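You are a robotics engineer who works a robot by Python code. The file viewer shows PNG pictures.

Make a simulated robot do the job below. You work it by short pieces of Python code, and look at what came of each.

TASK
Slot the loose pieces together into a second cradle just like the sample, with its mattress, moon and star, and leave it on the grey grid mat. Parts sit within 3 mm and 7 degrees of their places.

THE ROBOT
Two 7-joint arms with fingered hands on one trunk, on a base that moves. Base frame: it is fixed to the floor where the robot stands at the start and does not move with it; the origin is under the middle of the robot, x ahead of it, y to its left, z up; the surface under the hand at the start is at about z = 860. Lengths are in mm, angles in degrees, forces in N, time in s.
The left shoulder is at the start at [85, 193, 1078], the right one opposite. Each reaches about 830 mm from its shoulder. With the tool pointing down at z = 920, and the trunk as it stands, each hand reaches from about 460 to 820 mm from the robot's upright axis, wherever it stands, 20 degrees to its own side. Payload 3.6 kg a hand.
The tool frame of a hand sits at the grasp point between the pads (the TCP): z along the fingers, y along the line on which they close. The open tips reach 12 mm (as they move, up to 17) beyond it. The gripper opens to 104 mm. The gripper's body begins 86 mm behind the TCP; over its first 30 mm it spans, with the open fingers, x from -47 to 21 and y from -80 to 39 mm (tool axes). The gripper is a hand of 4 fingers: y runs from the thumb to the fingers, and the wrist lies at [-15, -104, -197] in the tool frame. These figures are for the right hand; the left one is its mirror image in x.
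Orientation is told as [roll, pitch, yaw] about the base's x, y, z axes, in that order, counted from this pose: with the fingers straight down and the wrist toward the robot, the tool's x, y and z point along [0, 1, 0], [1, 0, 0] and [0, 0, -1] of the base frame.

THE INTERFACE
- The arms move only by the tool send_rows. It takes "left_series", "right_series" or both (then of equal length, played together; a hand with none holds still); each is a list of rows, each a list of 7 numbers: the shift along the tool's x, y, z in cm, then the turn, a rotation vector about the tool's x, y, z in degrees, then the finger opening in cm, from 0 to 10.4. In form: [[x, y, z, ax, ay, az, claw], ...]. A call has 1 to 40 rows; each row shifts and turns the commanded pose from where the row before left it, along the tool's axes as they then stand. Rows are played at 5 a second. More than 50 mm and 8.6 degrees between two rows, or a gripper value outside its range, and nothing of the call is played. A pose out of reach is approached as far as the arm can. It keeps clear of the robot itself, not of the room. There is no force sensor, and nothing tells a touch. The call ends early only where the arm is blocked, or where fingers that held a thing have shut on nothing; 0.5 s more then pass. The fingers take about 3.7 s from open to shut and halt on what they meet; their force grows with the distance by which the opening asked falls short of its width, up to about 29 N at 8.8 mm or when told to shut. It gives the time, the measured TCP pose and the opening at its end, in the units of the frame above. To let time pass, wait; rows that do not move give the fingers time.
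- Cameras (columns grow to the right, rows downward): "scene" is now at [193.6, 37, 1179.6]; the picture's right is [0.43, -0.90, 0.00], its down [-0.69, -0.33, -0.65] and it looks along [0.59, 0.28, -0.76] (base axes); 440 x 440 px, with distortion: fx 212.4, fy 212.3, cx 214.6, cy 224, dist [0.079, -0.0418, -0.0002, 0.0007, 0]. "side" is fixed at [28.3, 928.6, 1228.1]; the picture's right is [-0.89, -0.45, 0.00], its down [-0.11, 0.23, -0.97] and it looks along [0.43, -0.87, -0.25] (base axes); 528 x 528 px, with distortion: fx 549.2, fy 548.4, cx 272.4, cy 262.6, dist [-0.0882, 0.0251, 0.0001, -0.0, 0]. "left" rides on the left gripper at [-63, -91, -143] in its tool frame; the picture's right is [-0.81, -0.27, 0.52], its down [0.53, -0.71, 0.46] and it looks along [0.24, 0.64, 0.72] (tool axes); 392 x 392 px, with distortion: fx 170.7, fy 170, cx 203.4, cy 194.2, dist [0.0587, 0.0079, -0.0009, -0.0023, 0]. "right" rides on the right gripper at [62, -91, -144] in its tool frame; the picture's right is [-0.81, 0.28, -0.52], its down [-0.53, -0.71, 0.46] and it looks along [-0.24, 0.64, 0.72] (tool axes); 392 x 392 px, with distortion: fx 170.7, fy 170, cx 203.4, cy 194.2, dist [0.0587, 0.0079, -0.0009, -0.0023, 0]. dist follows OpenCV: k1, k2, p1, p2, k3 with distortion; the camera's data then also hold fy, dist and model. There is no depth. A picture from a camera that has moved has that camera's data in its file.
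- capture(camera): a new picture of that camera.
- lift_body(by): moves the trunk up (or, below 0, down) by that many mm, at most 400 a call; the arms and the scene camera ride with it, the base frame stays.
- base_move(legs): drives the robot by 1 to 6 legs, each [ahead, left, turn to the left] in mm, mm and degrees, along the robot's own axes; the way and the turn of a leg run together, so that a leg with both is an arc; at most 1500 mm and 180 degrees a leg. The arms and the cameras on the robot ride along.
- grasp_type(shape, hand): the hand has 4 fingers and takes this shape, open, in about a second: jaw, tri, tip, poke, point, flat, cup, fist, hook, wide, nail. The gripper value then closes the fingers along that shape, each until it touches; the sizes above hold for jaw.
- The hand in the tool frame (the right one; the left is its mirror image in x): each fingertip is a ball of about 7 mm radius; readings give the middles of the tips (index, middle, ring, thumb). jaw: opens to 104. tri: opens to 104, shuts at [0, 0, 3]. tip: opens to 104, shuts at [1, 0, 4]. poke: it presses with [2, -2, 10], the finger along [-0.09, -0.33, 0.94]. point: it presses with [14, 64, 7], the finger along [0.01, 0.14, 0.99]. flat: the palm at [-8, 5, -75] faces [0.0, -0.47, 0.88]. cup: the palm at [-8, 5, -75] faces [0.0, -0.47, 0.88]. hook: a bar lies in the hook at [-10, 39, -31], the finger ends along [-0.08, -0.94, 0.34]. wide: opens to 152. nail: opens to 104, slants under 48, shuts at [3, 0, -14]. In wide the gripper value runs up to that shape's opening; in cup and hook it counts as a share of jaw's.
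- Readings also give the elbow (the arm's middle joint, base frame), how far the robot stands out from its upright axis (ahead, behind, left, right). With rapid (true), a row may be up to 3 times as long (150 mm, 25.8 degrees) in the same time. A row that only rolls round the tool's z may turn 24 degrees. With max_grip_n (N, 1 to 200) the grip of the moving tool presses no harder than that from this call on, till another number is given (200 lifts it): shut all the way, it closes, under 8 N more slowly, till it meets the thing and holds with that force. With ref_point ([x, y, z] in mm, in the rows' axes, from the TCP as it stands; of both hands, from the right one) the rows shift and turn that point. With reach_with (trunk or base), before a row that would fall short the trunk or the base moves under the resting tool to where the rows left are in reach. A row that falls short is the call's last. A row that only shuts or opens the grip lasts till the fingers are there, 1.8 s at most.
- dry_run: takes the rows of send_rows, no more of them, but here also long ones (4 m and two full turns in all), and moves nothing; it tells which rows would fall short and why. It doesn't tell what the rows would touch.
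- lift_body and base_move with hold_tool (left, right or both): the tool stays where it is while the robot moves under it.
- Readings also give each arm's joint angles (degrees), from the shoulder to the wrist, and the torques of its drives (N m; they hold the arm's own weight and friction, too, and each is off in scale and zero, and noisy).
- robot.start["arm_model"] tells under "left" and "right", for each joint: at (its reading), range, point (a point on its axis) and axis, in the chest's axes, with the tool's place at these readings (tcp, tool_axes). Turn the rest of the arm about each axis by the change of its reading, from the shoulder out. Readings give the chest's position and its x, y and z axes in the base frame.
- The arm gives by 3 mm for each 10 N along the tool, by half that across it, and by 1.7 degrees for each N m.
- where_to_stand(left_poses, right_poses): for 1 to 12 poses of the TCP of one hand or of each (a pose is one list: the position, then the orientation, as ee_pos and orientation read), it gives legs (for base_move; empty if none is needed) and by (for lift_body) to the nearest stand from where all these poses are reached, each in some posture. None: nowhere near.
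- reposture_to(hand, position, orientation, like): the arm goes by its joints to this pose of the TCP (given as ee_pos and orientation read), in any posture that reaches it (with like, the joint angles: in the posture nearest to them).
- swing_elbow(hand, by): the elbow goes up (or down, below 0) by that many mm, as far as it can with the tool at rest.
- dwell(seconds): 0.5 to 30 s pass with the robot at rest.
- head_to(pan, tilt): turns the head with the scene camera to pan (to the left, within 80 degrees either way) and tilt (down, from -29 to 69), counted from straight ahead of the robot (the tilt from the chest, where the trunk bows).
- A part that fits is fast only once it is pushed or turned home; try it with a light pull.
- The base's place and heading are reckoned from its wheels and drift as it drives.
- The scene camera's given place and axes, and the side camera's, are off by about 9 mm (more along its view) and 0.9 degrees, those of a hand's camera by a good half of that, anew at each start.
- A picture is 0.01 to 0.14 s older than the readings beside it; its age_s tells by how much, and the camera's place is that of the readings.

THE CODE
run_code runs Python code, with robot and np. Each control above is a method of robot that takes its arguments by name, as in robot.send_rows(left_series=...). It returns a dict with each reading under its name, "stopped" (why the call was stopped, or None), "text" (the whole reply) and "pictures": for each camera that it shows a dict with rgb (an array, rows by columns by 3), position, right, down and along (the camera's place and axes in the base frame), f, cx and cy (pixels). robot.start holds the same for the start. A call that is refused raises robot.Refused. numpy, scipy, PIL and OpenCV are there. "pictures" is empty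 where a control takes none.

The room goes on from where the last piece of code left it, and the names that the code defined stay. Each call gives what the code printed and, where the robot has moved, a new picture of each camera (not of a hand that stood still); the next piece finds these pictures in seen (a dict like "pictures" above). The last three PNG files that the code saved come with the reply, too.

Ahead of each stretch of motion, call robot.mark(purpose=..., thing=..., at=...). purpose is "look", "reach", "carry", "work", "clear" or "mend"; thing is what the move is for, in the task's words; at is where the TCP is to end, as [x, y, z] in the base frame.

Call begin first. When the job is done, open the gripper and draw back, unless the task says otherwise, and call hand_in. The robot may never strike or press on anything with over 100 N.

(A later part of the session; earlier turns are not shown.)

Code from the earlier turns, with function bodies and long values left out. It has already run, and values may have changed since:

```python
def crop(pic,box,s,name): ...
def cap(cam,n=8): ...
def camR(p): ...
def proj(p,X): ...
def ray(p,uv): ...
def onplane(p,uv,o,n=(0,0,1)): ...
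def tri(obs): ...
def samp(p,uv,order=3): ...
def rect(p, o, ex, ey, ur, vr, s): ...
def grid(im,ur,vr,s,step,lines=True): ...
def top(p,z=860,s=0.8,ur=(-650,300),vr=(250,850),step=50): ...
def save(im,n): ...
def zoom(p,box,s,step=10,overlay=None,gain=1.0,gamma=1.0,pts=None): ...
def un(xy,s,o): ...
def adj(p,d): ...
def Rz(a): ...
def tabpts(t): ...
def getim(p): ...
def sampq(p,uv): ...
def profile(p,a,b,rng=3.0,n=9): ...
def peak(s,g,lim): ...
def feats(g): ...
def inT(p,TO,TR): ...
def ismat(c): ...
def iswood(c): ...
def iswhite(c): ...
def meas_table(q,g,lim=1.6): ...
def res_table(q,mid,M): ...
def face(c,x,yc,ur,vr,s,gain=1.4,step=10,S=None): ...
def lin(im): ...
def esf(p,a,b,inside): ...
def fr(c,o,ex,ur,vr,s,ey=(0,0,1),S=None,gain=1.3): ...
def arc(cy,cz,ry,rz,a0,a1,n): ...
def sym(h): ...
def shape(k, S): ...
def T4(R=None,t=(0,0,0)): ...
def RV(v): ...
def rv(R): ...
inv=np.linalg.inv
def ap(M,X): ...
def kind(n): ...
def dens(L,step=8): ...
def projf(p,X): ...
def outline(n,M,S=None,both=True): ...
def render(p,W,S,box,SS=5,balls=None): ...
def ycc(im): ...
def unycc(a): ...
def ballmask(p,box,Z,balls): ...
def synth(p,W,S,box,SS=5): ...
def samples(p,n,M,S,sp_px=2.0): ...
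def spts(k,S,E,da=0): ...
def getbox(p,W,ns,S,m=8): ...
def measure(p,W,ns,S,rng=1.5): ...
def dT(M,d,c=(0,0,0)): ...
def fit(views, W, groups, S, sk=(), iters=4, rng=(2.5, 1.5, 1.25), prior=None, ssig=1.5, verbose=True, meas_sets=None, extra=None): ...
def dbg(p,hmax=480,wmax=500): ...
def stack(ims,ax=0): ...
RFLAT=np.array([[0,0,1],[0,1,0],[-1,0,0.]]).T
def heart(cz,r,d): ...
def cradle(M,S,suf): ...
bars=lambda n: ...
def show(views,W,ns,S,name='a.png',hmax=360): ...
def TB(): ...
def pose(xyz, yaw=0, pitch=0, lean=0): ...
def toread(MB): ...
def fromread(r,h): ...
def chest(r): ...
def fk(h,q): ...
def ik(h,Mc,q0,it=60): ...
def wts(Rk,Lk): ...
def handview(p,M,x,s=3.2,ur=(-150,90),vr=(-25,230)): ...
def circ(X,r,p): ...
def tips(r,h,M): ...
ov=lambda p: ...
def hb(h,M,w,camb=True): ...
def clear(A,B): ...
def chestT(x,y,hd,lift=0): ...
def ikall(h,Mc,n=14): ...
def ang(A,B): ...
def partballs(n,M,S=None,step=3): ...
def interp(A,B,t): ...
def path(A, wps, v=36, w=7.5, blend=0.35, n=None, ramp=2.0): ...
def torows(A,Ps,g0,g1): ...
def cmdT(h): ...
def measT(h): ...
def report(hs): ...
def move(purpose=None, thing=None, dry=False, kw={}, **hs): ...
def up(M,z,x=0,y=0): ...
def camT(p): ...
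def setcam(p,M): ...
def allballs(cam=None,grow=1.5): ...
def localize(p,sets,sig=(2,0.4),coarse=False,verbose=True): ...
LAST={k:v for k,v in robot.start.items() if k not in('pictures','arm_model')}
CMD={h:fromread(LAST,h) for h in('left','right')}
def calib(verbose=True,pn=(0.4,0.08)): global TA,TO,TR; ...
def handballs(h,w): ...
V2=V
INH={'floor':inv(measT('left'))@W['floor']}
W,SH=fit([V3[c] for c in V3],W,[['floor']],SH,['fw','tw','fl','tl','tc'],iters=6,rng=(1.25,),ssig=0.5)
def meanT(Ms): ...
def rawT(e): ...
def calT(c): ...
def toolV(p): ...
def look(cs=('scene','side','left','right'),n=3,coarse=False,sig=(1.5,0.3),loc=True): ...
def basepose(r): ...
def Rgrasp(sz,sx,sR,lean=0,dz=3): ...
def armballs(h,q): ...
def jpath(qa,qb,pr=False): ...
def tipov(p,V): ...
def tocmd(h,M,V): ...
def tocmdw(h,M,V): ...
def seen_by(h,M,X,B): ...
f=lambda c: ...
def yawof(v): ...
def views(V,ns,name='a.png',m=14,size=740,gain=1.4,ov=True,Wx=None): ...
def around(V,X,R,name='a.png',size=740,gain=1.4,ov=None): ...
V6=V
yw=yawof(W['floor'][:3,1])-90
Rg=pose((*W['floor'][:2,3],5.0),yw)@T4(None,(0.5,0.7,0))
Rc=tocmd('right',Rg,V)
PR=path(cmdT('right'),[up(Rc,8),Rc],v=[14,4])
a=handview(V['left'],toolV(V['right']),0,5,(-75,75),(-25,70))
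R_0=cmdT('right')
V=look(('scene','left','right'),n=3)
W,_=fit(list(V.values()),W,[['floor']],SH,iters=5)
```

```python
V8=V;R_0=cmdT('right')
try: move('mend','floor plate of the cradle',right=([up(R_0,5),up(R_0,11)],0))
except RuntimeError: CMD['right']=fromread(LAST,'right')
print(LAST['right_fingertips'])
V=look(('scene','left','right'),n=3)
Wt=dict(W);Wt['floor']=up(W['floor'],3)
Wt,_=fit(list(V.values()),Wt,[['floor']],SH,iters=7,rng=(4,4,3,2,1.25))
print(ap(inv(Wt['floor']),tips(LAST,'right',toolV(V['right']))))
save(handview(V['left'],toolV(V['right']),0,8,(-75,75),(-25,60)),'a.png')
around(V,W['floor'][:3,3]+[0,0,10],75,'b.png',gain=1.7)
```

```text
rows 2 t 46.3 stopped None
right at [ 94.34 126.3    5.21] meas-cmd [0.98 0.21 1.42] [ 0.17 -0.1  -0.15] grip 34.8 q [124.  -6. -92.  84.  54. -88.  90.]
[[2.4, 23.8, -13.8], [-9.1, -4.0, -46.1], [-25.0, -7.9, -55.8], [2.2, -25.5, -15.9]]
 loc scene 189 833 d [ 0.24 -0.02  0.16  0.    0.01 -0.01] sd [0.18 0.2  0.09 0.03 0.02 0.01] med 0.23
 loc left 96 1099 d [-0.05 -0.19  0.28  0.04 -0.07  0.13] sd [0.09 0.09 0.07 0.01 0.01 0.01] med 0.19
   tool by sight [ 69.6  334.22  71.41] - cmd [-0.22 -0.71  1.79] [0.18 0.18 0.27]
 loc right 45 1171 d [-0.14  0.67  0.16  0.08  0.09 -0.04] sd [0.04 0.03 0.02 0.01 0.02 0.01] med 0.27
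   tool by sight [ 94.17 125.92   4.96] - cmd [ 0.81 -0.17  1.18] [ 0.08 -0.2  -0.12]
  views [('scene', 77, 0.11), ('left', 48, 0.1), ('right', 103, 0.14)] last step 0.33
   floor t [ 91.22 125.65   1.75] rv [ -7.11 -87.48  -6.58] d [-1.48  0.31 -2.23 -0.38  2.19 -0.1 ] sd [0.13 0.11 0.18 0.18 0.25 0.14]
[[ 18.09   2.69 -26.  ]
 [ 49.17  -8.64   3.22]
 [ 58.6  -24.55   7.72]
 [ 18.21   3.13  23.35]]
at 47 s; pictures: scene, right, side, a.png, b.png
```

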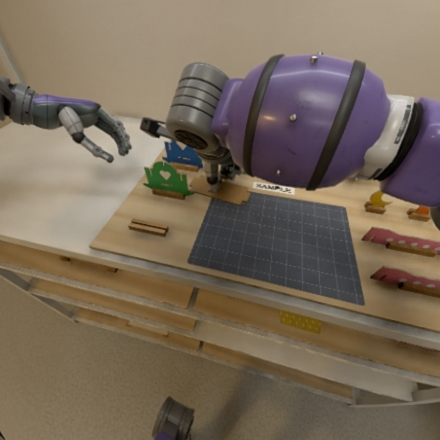

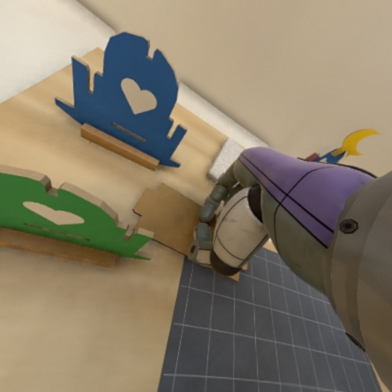

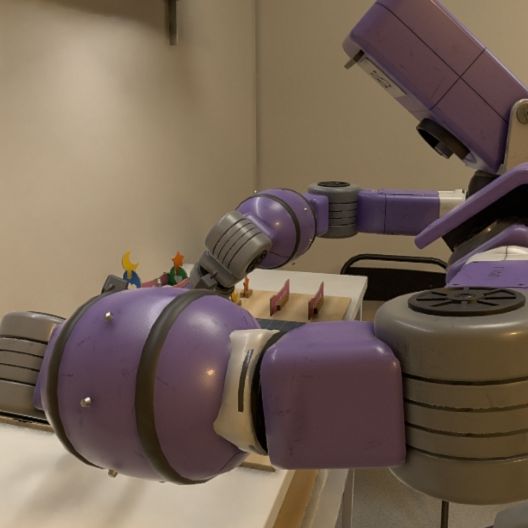

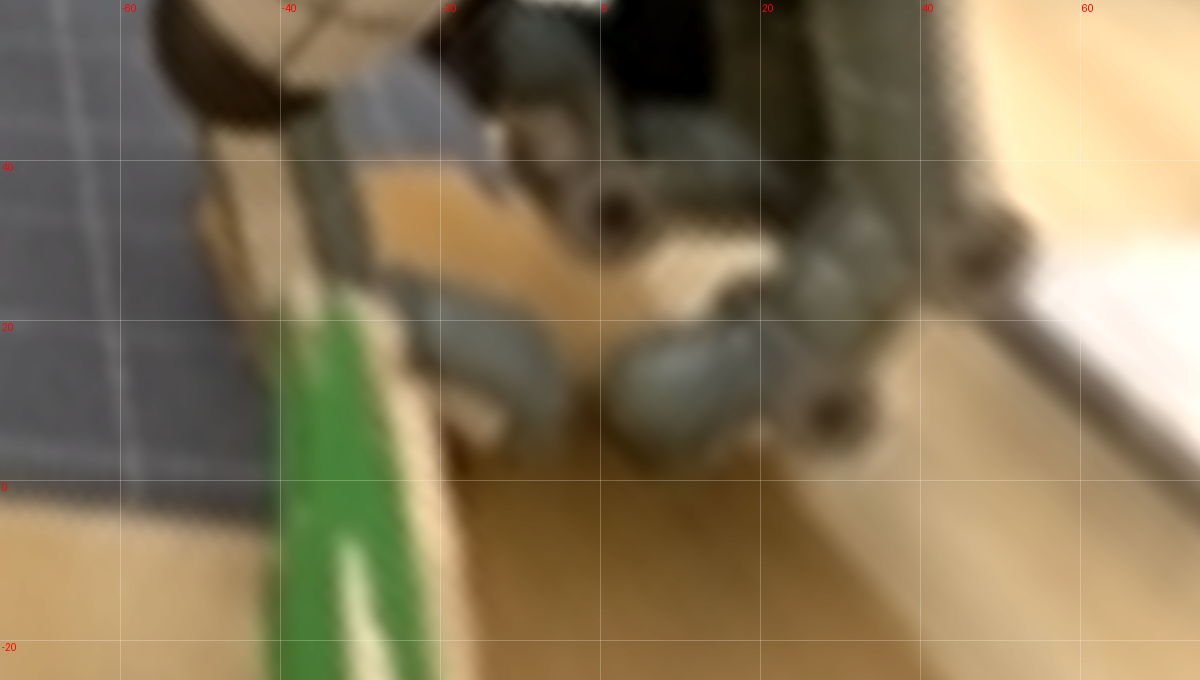

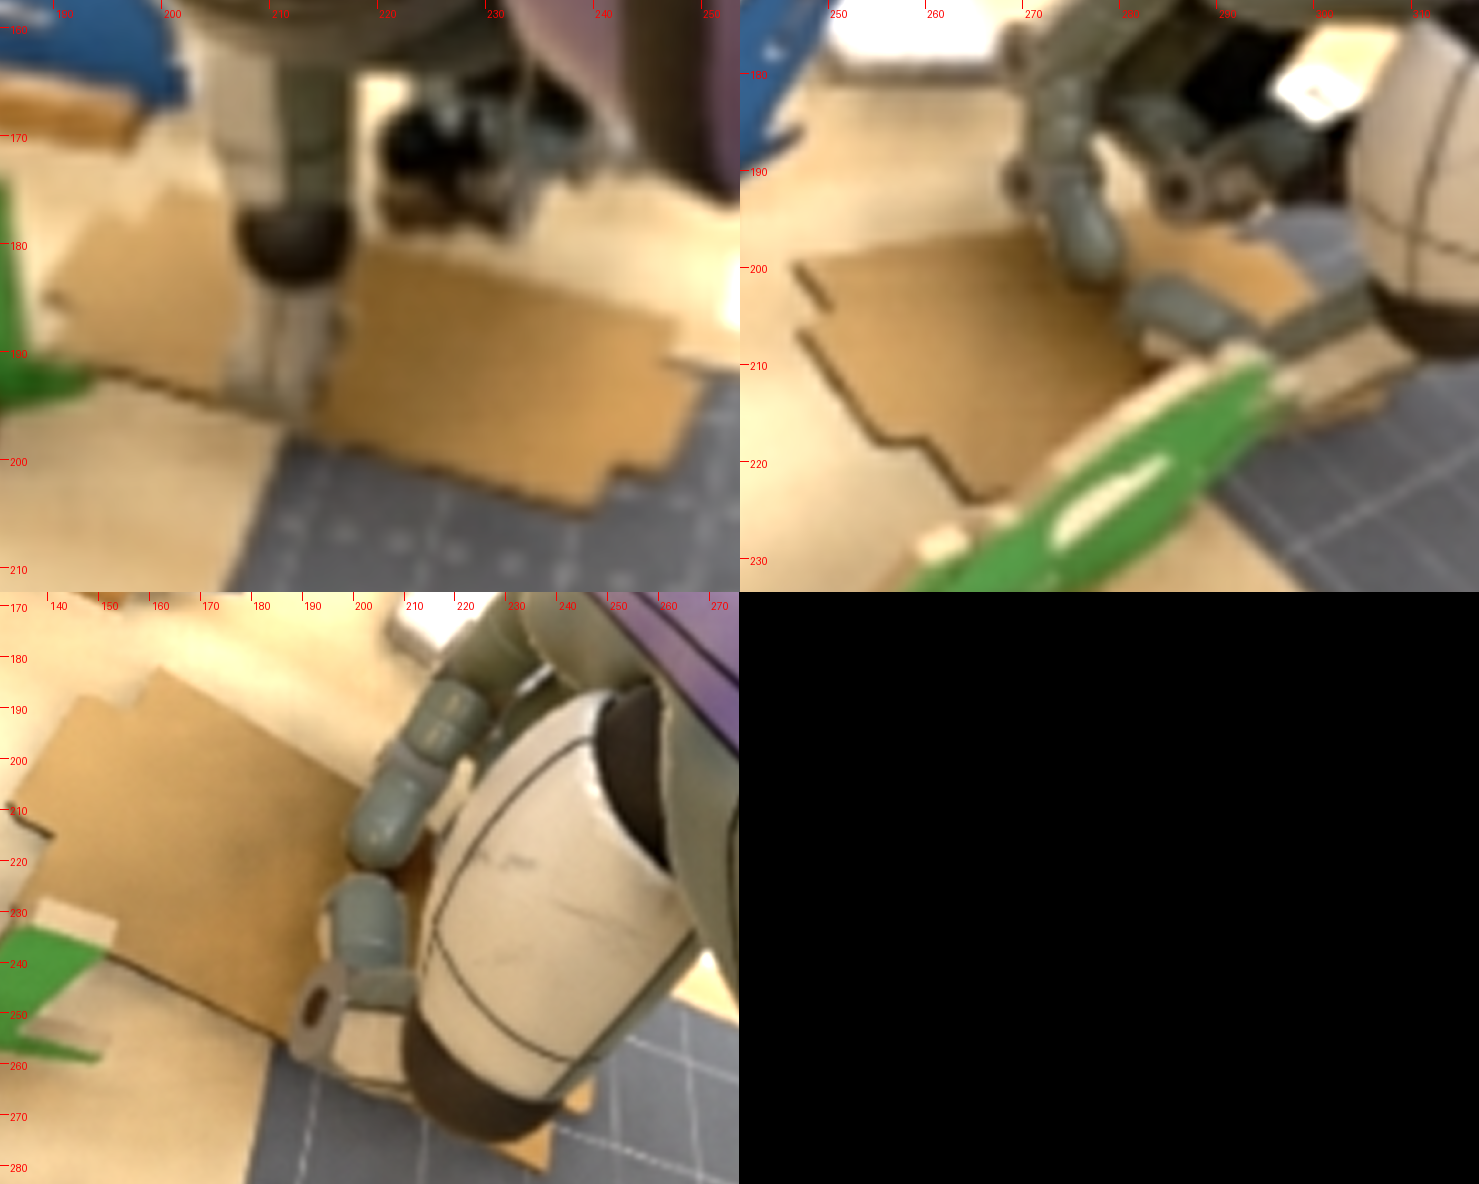

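```python
W['floor']=T4(Rz(-9.2)@RFLAT,(91.3,125.6,1.3))
FLATP={'floor':[5,5,.2,.2,.2,5]}
W,_=fit(list(V.values()),W,[['floor']],SH,iters=6,prior=FLATP)
yw=yawof(W['floor'][:3,1])-90
Rg=pose((*W['floor'][:2,3],-4.5),yw)@T4(None,(-0.7,-0.8,-12))@T4(RV([-2,0,0]))@T4(None,(0,0,12))
print(ap(Rg,[[0,33,-10],[0,-34,-11]]))
Rc=tocmdw('right',Rg,V);Rc[2,3]=Rg[2,3]-2.0
move('mend','floor plate of the cradle',right=([up(Rc,11.5)]*2,[53,53]));print(LAST['right_fingertips'])
move('mend','floor plate of the cradle',right=([up(Rc,7),up(Rc,3),up(Rc,1),Rc],53));print(LAST['right_fingertips'])
V=look(('scene','left','right'),n=3)
W,_=fit(list(V.values()),W,[['floor']],SH,iters=5,prior=FLATP)
print(ap(inv(W['floor']),tips(LAST,'right',toolV(V['right']))))
save(handview(V['left'],toolV(V['right']),0,8,(-75,75),(-25,60)),'a.png')
around(V,W['floor'][:3,3]+[0,0,10],55,'b.png',ov=lambda p:tipov(p,V),gain=1.7)
```

```text
views [('scene', 84, 0.06), ('left', 50, 0.06), ('right', 119, 0.07)] last step 0.04
   floor t [ 90.37 125.83   1.41] rv [ -6.57 -89.86  -6.57] d [-0.93  0.23  0.11 -0.   -0.03  0.84] sd [0.09 0.09 0.12 0.12 0.15 0.1 ]
[[122.17 120.45   6.65]
 [ 55.89 130.19   5.31]]
rows 2 t 48.4 stopped None
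right at [ 90.37 125.22   7.61] meas-cmd [ 1.29 -0.14  2.6 ] [0.22 0.09 0.19] grip 52.6 q [124.  -5. -92.  87.  52. -88.  91.]
[[0.1, 33.3, -10.9], [-9.1, -4.0, -46.1], [-25.8, -7.0, -56.6], [0.1, -34.8, -11.4]]
rows 4 t 49.5 stopped None
right at [ 90.   124.37  -1.19] meas-cmd [ 0.93 -0.99  5.3 ] [ 0.14  0.2  -0.01] grip 53.0 q [123.  -5. -93.  87.  51. -87.  92.]
[[0.6, 34.0, -9.6], [-9.1, -4.0, -46.1], [-25.8, -7.0, -56.6], [0.2, -34.1, -11.4]]
 loc scene 167 674 d [ 0.17  0.05  0.16  0.02  0.01 -0.02] sd [0.21 0.25 0.09 0.04 0.03 0.01] med 0.26
 loc left 84 1140 d [-0.64 -0.62  0.44 -0.12  0.08  0.07] sd [0.09 0.08 0.07 0.01 0.01 0.01] med 0.19
   tool by sight [ 69.26 334.26  71.54] - cmd [-0.56 -0.67  1.91] [0.17 0.14 0.27]
 loc right 18 1103 d [ 0.03 -0.54  0.04 -0.29 -0.17 -0.08] sd [0.05 0.06 0.04 0.02 0.02 0.02] med 0.35
   tool by sight [ 89.56 124.67  -1.53] - cmd [ 0.48 -0.7   4.97] [ 0.19  0.54 -0.03]
  views [('scene', 67, 0.05), ('left', 48, 0.05), ('right', 101, 0.07)] last step 0.04
   floor t [ 90.42 125.64   1.3 ] rv [ -6.9  -89.87  -6.77] d [ 0.05 -0.19 -0.11 -0.08 -0.02 -0.34] sd [0.12 0.1  0.13 0.13 0.15 0.14]
[[  7.48  -0.25 -33.08]
 [ 43.17 -10.29   5.59]
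 [ 53.58 -27.03   8.68]
 [  7.86  -1.17  35.03]]
at 50 s; pictures: scene, right, side, a.png, b.png
```

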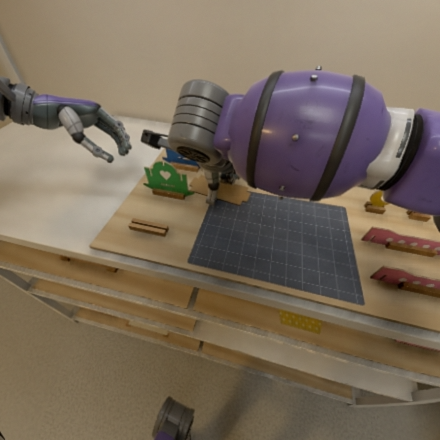

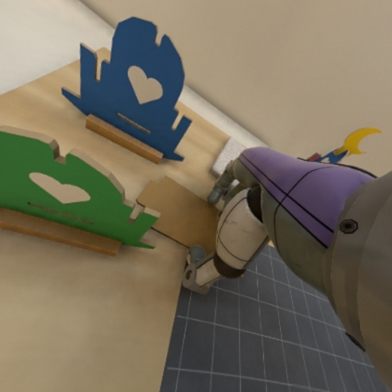

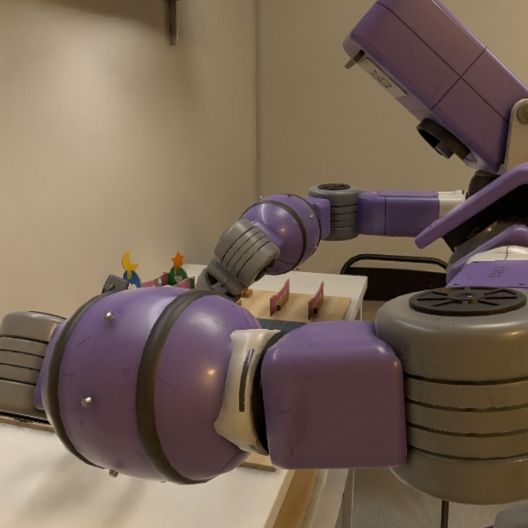

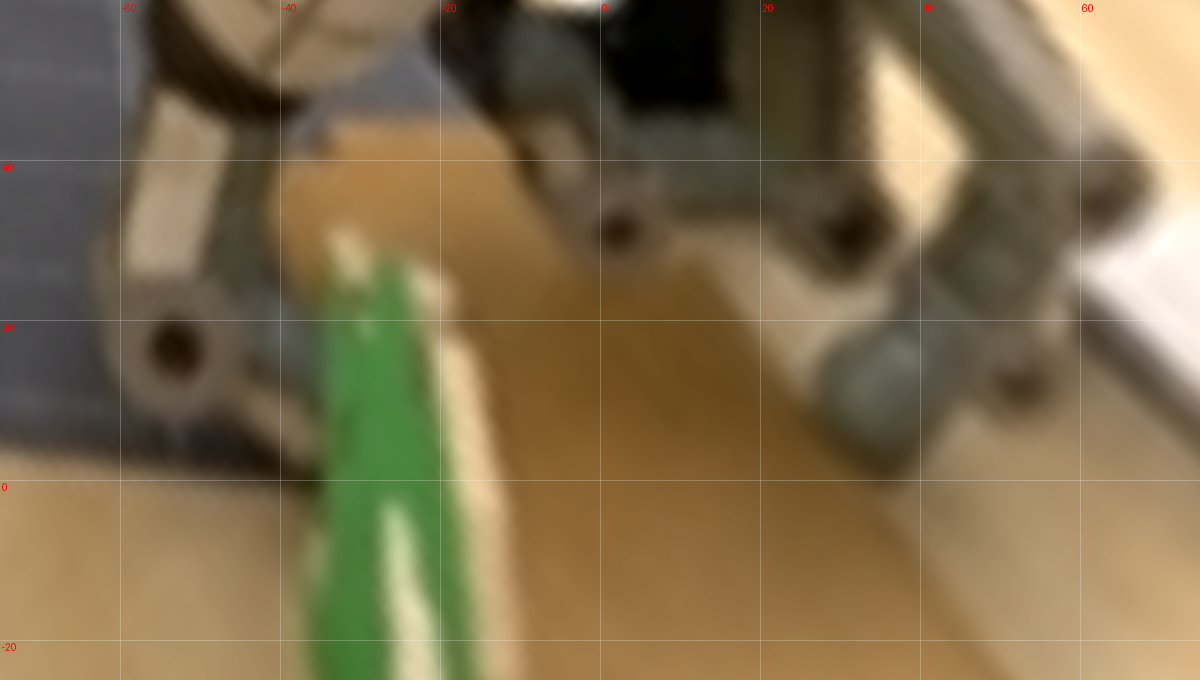

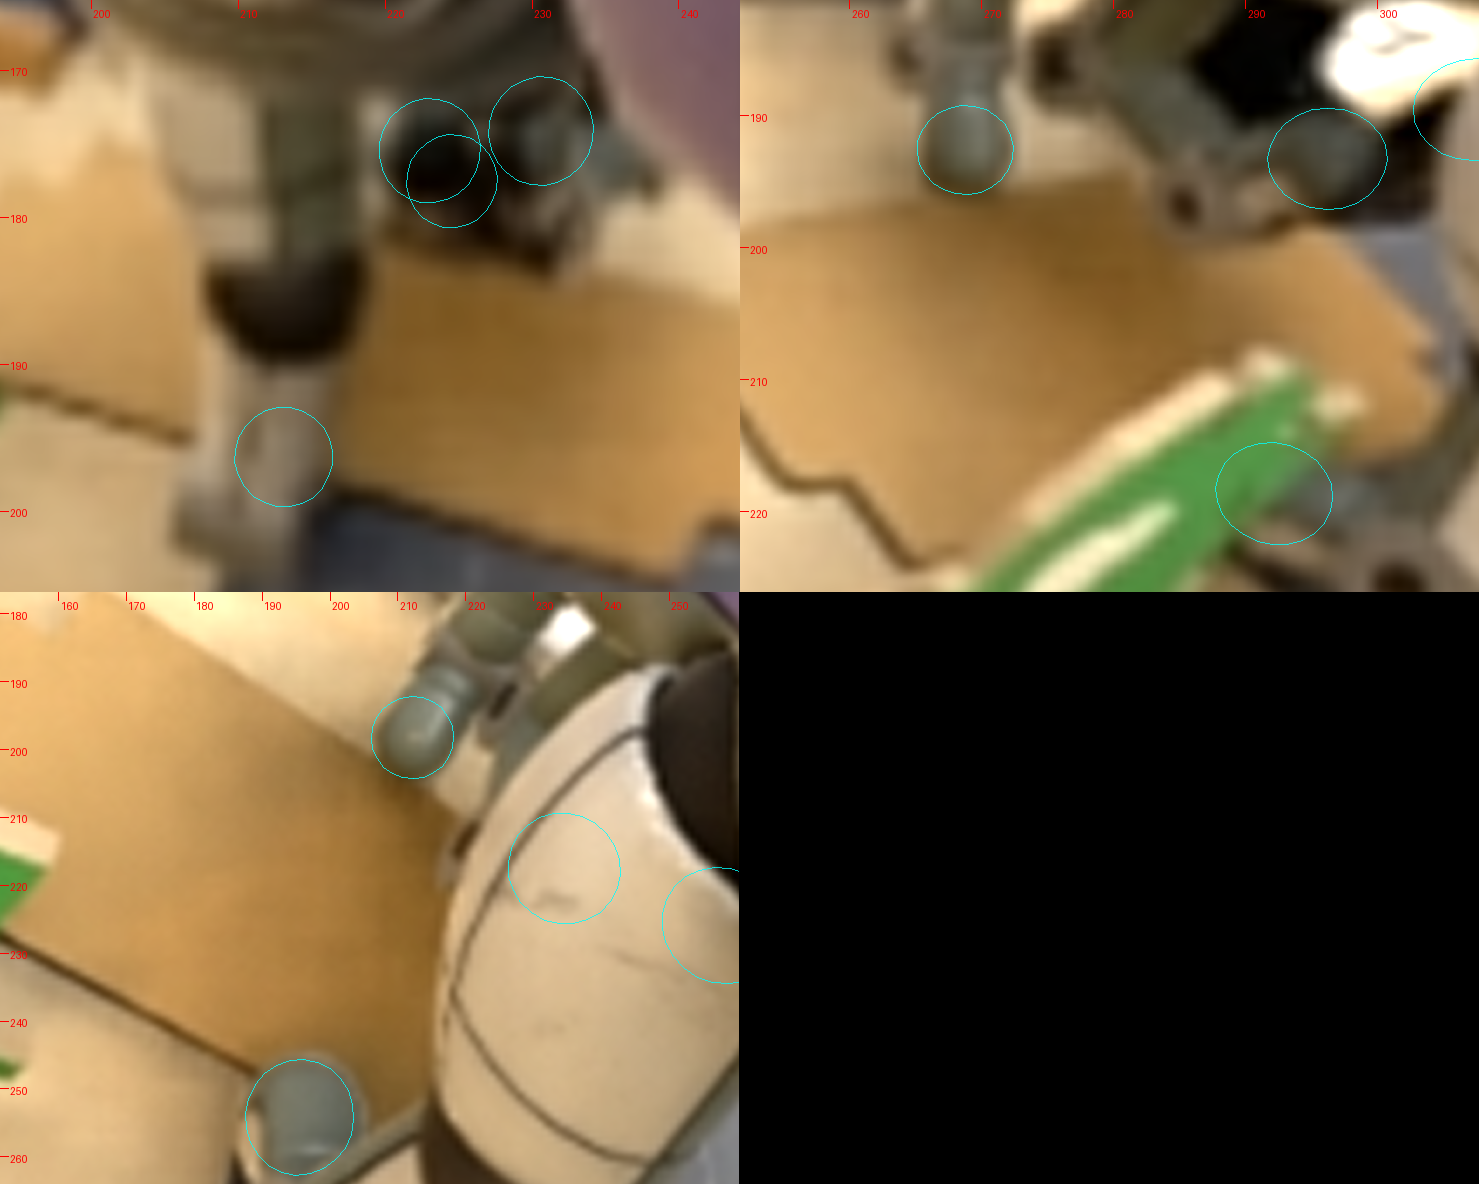

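```python
V9=V;R_0=cmdT('right')
Rc=up(R_0@T4(None,(0,33.5,-2))@T4(RV([-1.5,0,0]))@T4(None,(0,-33,2)),-0.7)
move('mend','floor plate of the cradle',kw=dict(max_grip_n=6),right=([Rc,Rc,Rc],[0,0,0]));print(LAST['right_fingertips'])
V=look(('scene','left','right'),n=3)
W,_=fit(list(V.values()),W,[['floor']],SH,iters=5)
print(ap(inv(W['floor']),tips(LAST,'right',measT('right'))))
save(handview(V['left'],measT('right'),0,8,(-75,75),(-25,60)),'a.png')
around(V,W['floor'][:3,3]+[0,0,10],55,'b.png',ov=lambda p:tipov(p,V),gain=1.7)
```

```text
rows 3 t 50.6 stopped None
right at [ 90.17 125.26  -3.49] meas-cmd [ 0.51 -0.02  4.54] [ 0.25  0.29 -0.  ] grip 51.0 q [123.  -5. -93.  88.  49. -88.  92.]
[[0.4, 33.7, -11.3], [-8.9, -2.6, -51.8], [-24.7, -7.2, -59.6], [0.9, -32.3, -13.1]]
 loc scene 160 634 d [ 0.3  -0.14  0.08 -0.   -0.   -0.01] sd [0.21 0.26 0.1  0.04 0.03 0.01] med 0.25
 loc left 75 1148 d [-0.63 -0.6   0.44 -0.11  0.08  0.07] sd [0.09 0.08 0.07 0.01 0.01 0.01] med 0.21
   tool by sight [ 69.29 334.45  71.63] - cmd [-0.53 -0.49  2.  ] [0.16 0.14 0.28]
 loc right 36 1243 d [-0.4   0.61  0.51  0.17  0.12  0.03] sd [0.03 0.02 0.02 0.01 0.01 0.01] med 0.30
   tool by sight [ 90.5  125.04  -3.98] - cmd [ 0.84 -0.24  4.06] [0.2  0.09 0.01]
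  views [('scene', 58, 0.06), ('left', 50, 0.05), ('right', 87, 0.06)] last step 0.09
   floor t [ 91.19 126.12   0.97] rv [ -6.92 -89.86  -7.41] d [ 0.77  0.47 -0.32  0.39 -0.04 -0.42] sd [0.21 0.12 0.24 0.23 0.24 0.23]
[[  8.56  -0.08 -32.19]
 [ 47.17  -9.82   6.  ]
 [ 54.78 -25.67  10.75]
 [  6.95  -0.6   33.81]]
at 51 s; pictures: scene, side, a.png, b.png
```

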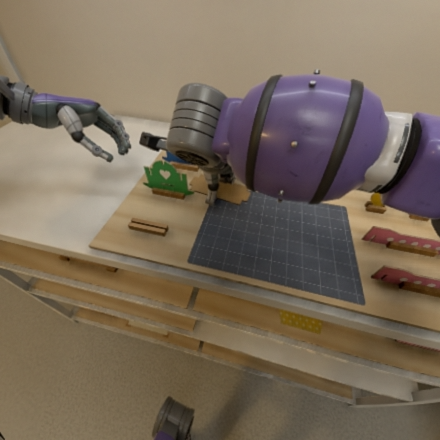

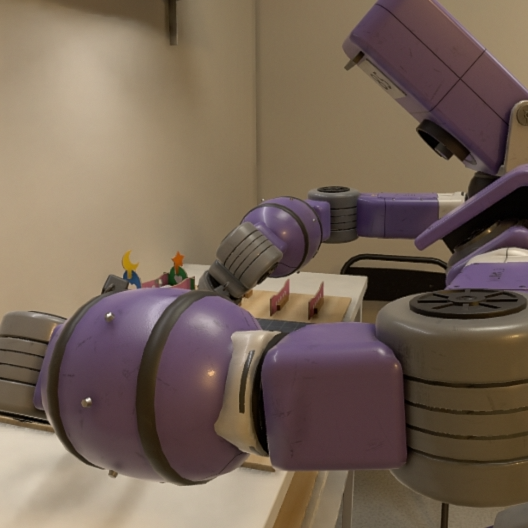

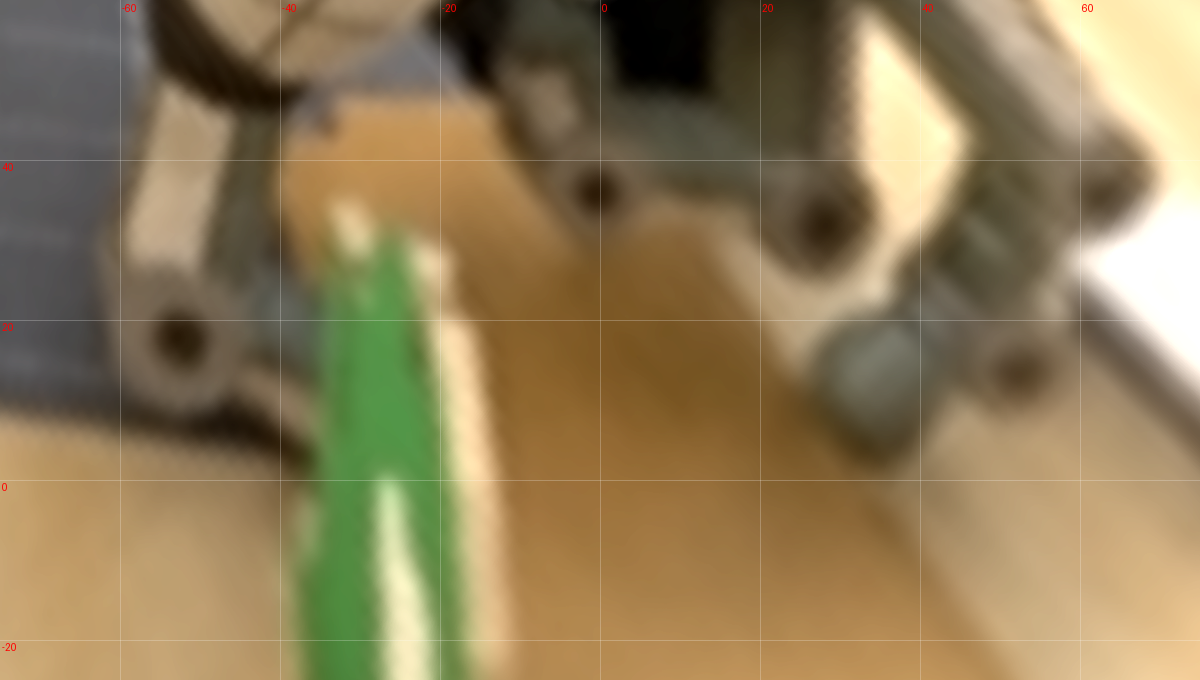

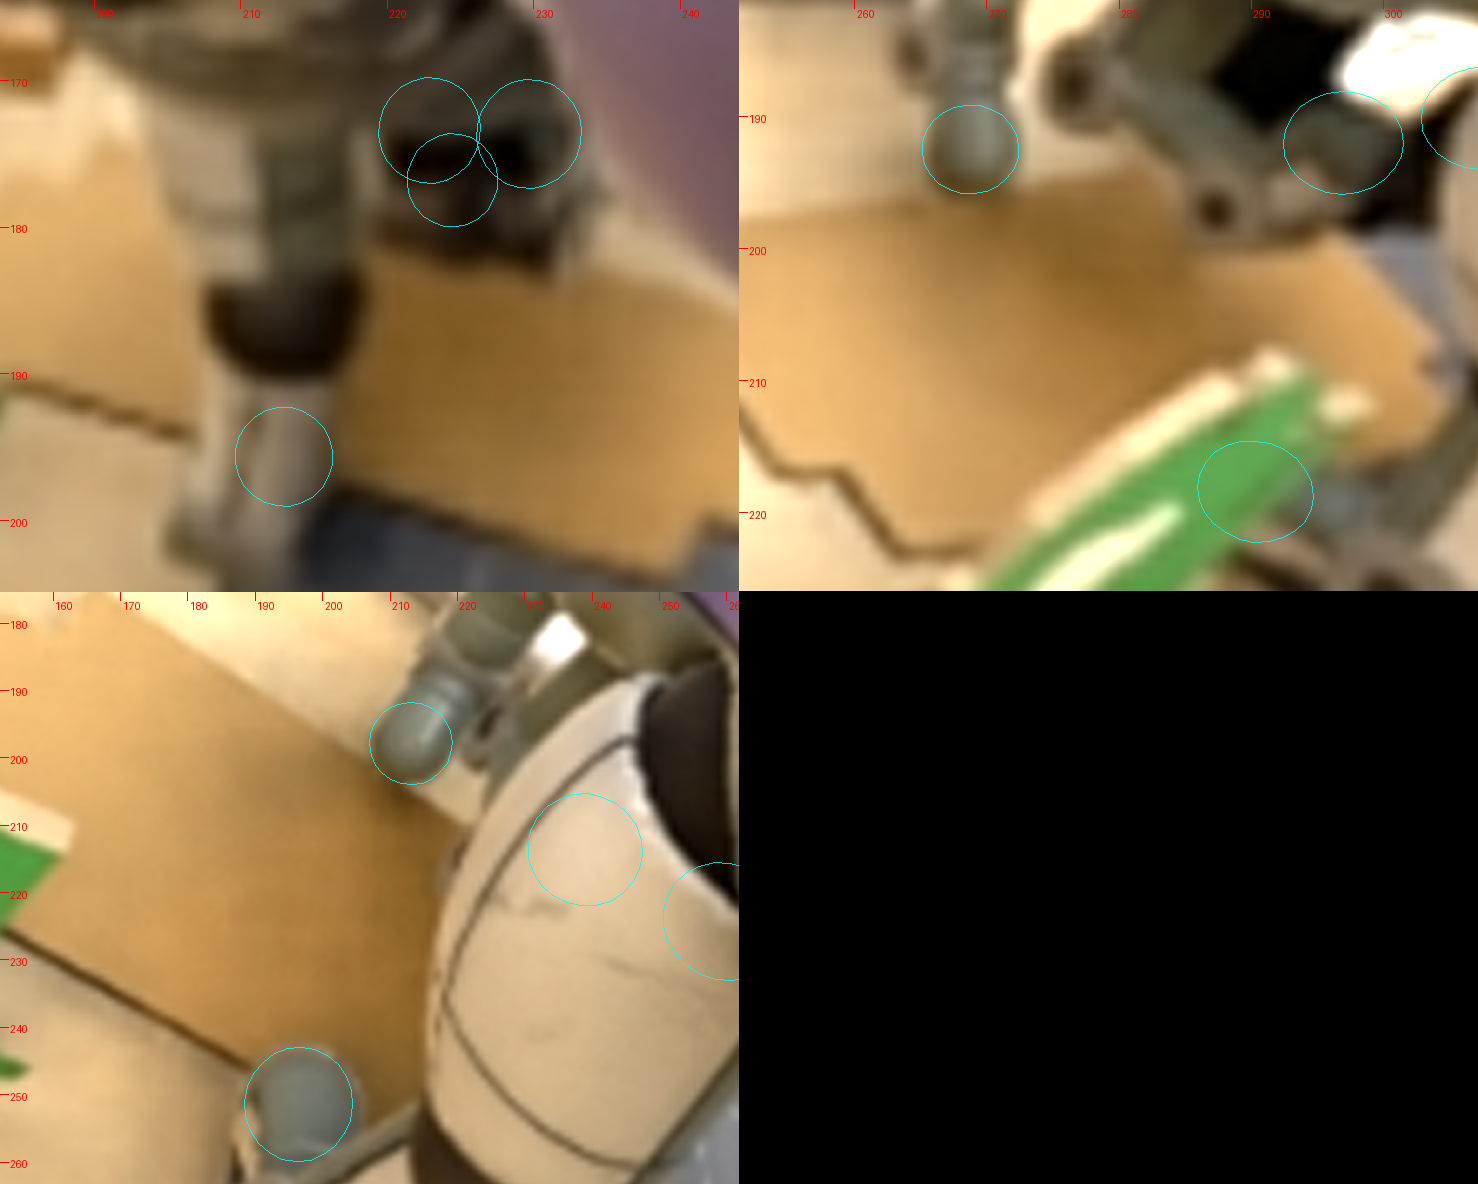

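```python
V10=V;R_0=cmdT('right')
try: move('mend','floor plate of the cradle',right=([up(R_0,z) for z in(1,2,3,4,5,6.5,8.5,11)],0))
except RuntimeError: CMD['right']=fromread(LAST,'right')
print(LAST['right_fingertips'])
V=look(('scene','left','right'),n=3)
Wt=dict(W);Wt['floor']=up(W['floor'],6 if LAST['right_grip_width']>44 else 0)
Wt,_=fit(list(V.values()),Wt,[['floor']],SH,iters=7,rng=(4,4,3,2,1.25))
print(ap(inv(Wt['floor']),tips(LAST,'right',measT('right'))))
save(handview(V['left'],measT('right'),0,8,(-75,75),(-25,60)),'a.png')
around(V,W['floor'][:3,3]+[0,0,10],75,'b.png',gain=1.7)
```

```text
rows 8 t 52.5 stopped None
right at [ 90.42 123.89   3.01] meas-cmd [ 0.76 -1.39  0.04] [-0.07  0.13  0.08] grip 51.4 q [123.  -5. -92.  88.  50. -89.  92.]
[[0.3, 32.9, -10.8], [-9.3, -2.3, -59.9], [-25.3, -5.3, -65.9], [-0.3, -33.6, -12.1]]
 loc scene 165 681 d [ 0.3  -0.02  0.08  0.02  0.   -0.02] sd [0.2  0.25 0.1  0.04 0.03 0.01] med 0.25
 loc left 79 1132 d [-0.18 -0.53  0.34 -0.08 -0.06  0.22] sd [0.09 0.08 0.07 0.01 0.01 0.01] med 0.22
   tool by sight [ 69.56 334.38  71.47] - cmd [-0.26 -0.55  1.84] [0.15 0.16 0.28]
 loc right 40 1230 d [-0.61  0.36 -0.3   0.1   0.08  0.12] sd [0.04 0.02 0.02 0.01 0.01 0.01] med 0.27
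   tool by sight [ 90.2  124.32   2.92] - cmd [ 0.54 -0.96 -0.04] [-0.04 -0.03  0.01]
  views [('scene', 65, 0.12), ('left', 53, 0.14), ('right', 89, 0.08)] last step 0.17
   floor t [ 91.18 125.15   5.75] rv [ -7.77 -89.93  -5.54] d [-0.01 -0.96 -1.23 -1.73  0.09  0.65] sd [0.22 0.14 0.24 0.25 0.28 0.26]
[[  9.73  -1.09 -31.72]
 [ 56.72 -11.88   5.94]
 [ 62.22 -28.02   9.16]
 [  7.55  -2.    34.76]]
at 53 s; pictures: scene, right, side, a.png, b.png
```

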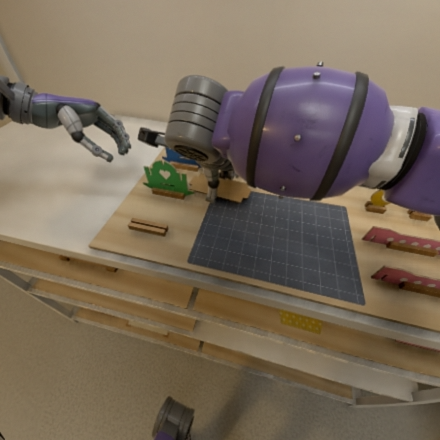

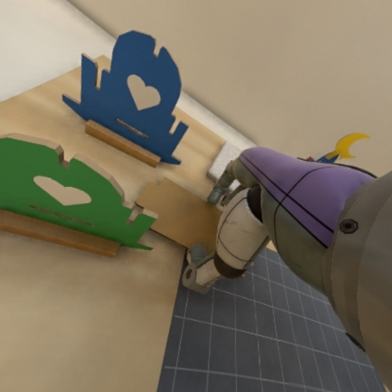

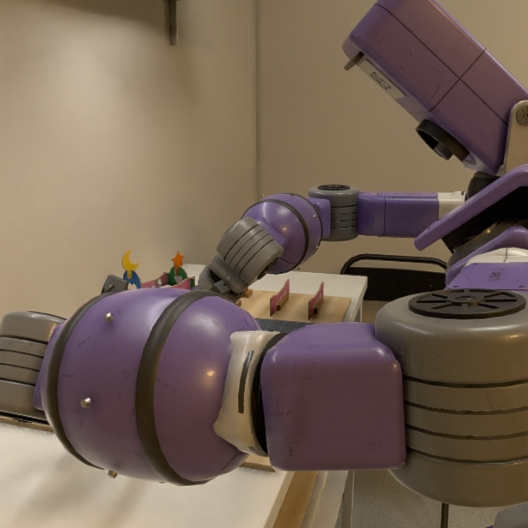

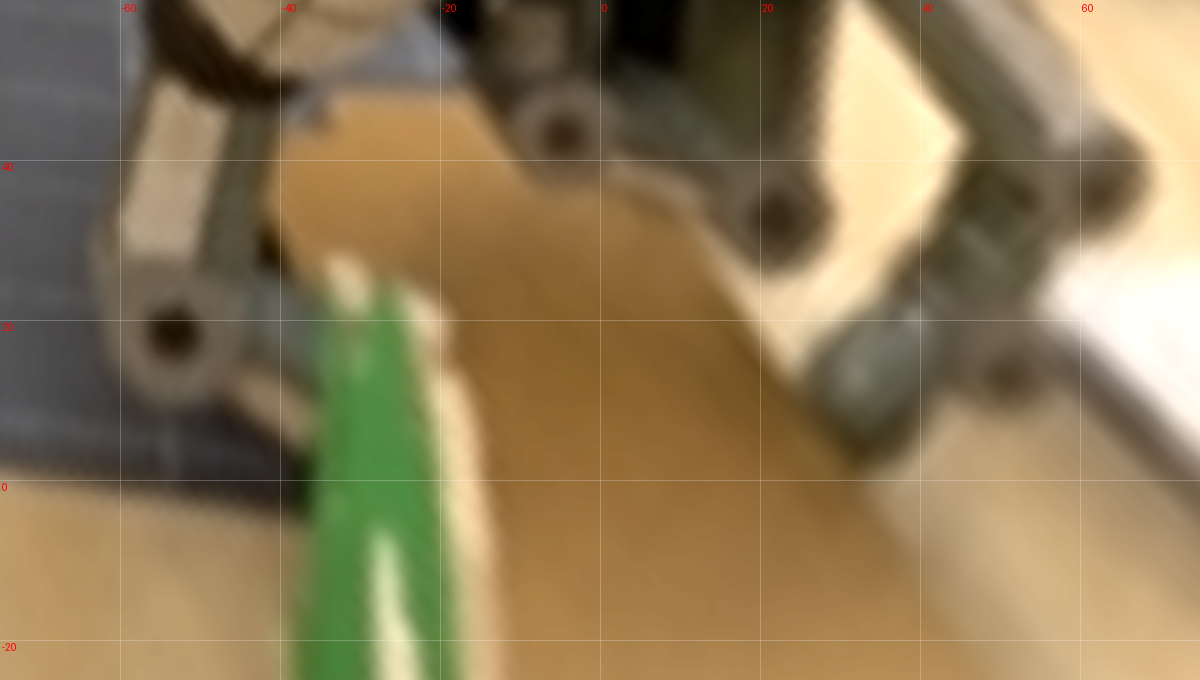

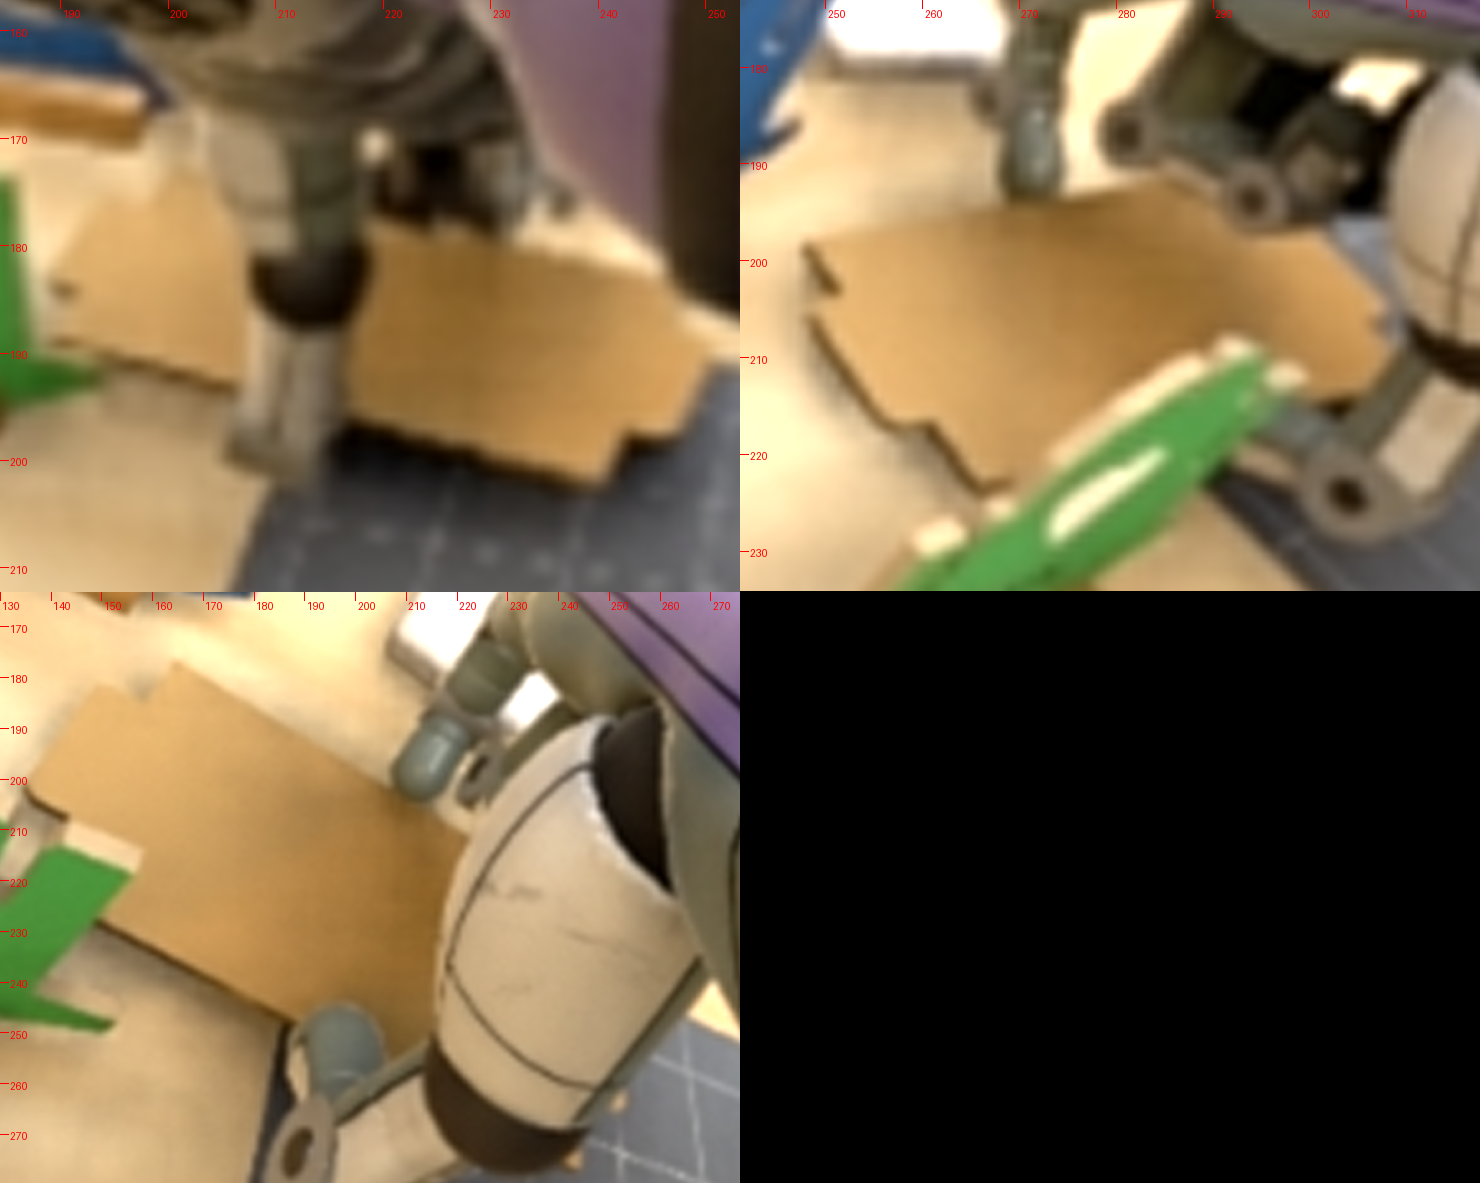

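```python
V11=V;W=Wt;INH['floor']=inv(toolV(V['right']))@W['floor']
save(np.hstack([fr('right',ap(W['blue'],[-1.55,0,0]),(0,-1,0),(-60,60),(5,105),6.3,S=V6,gain=1.3),fr('left',ap(W['green'],[-1.55,0,0]),(0,-1,0),(-60,60),(5,105),6.3,S=V2,gain=1.3)]),'a.png')
save(np.hstack([fr('right',ap(W['blue'],[-1.55,0,0]),(0,-1,0),(-45,5),(55,105),15,S=V10,gain=1.3),fr('right',ap(W['green'],[-1.55,0,0]),(0,-1,0),(-5,45),(40,90),15,S=V6,gain=1.3)]),'b.png')
save(stack([dbg(p,330) for p in [V6['right']] if measure(p,W,['blue'],SH)]),'c.png')
```

```text
at 53 s; pictures: a.png, b.png, c.png
```

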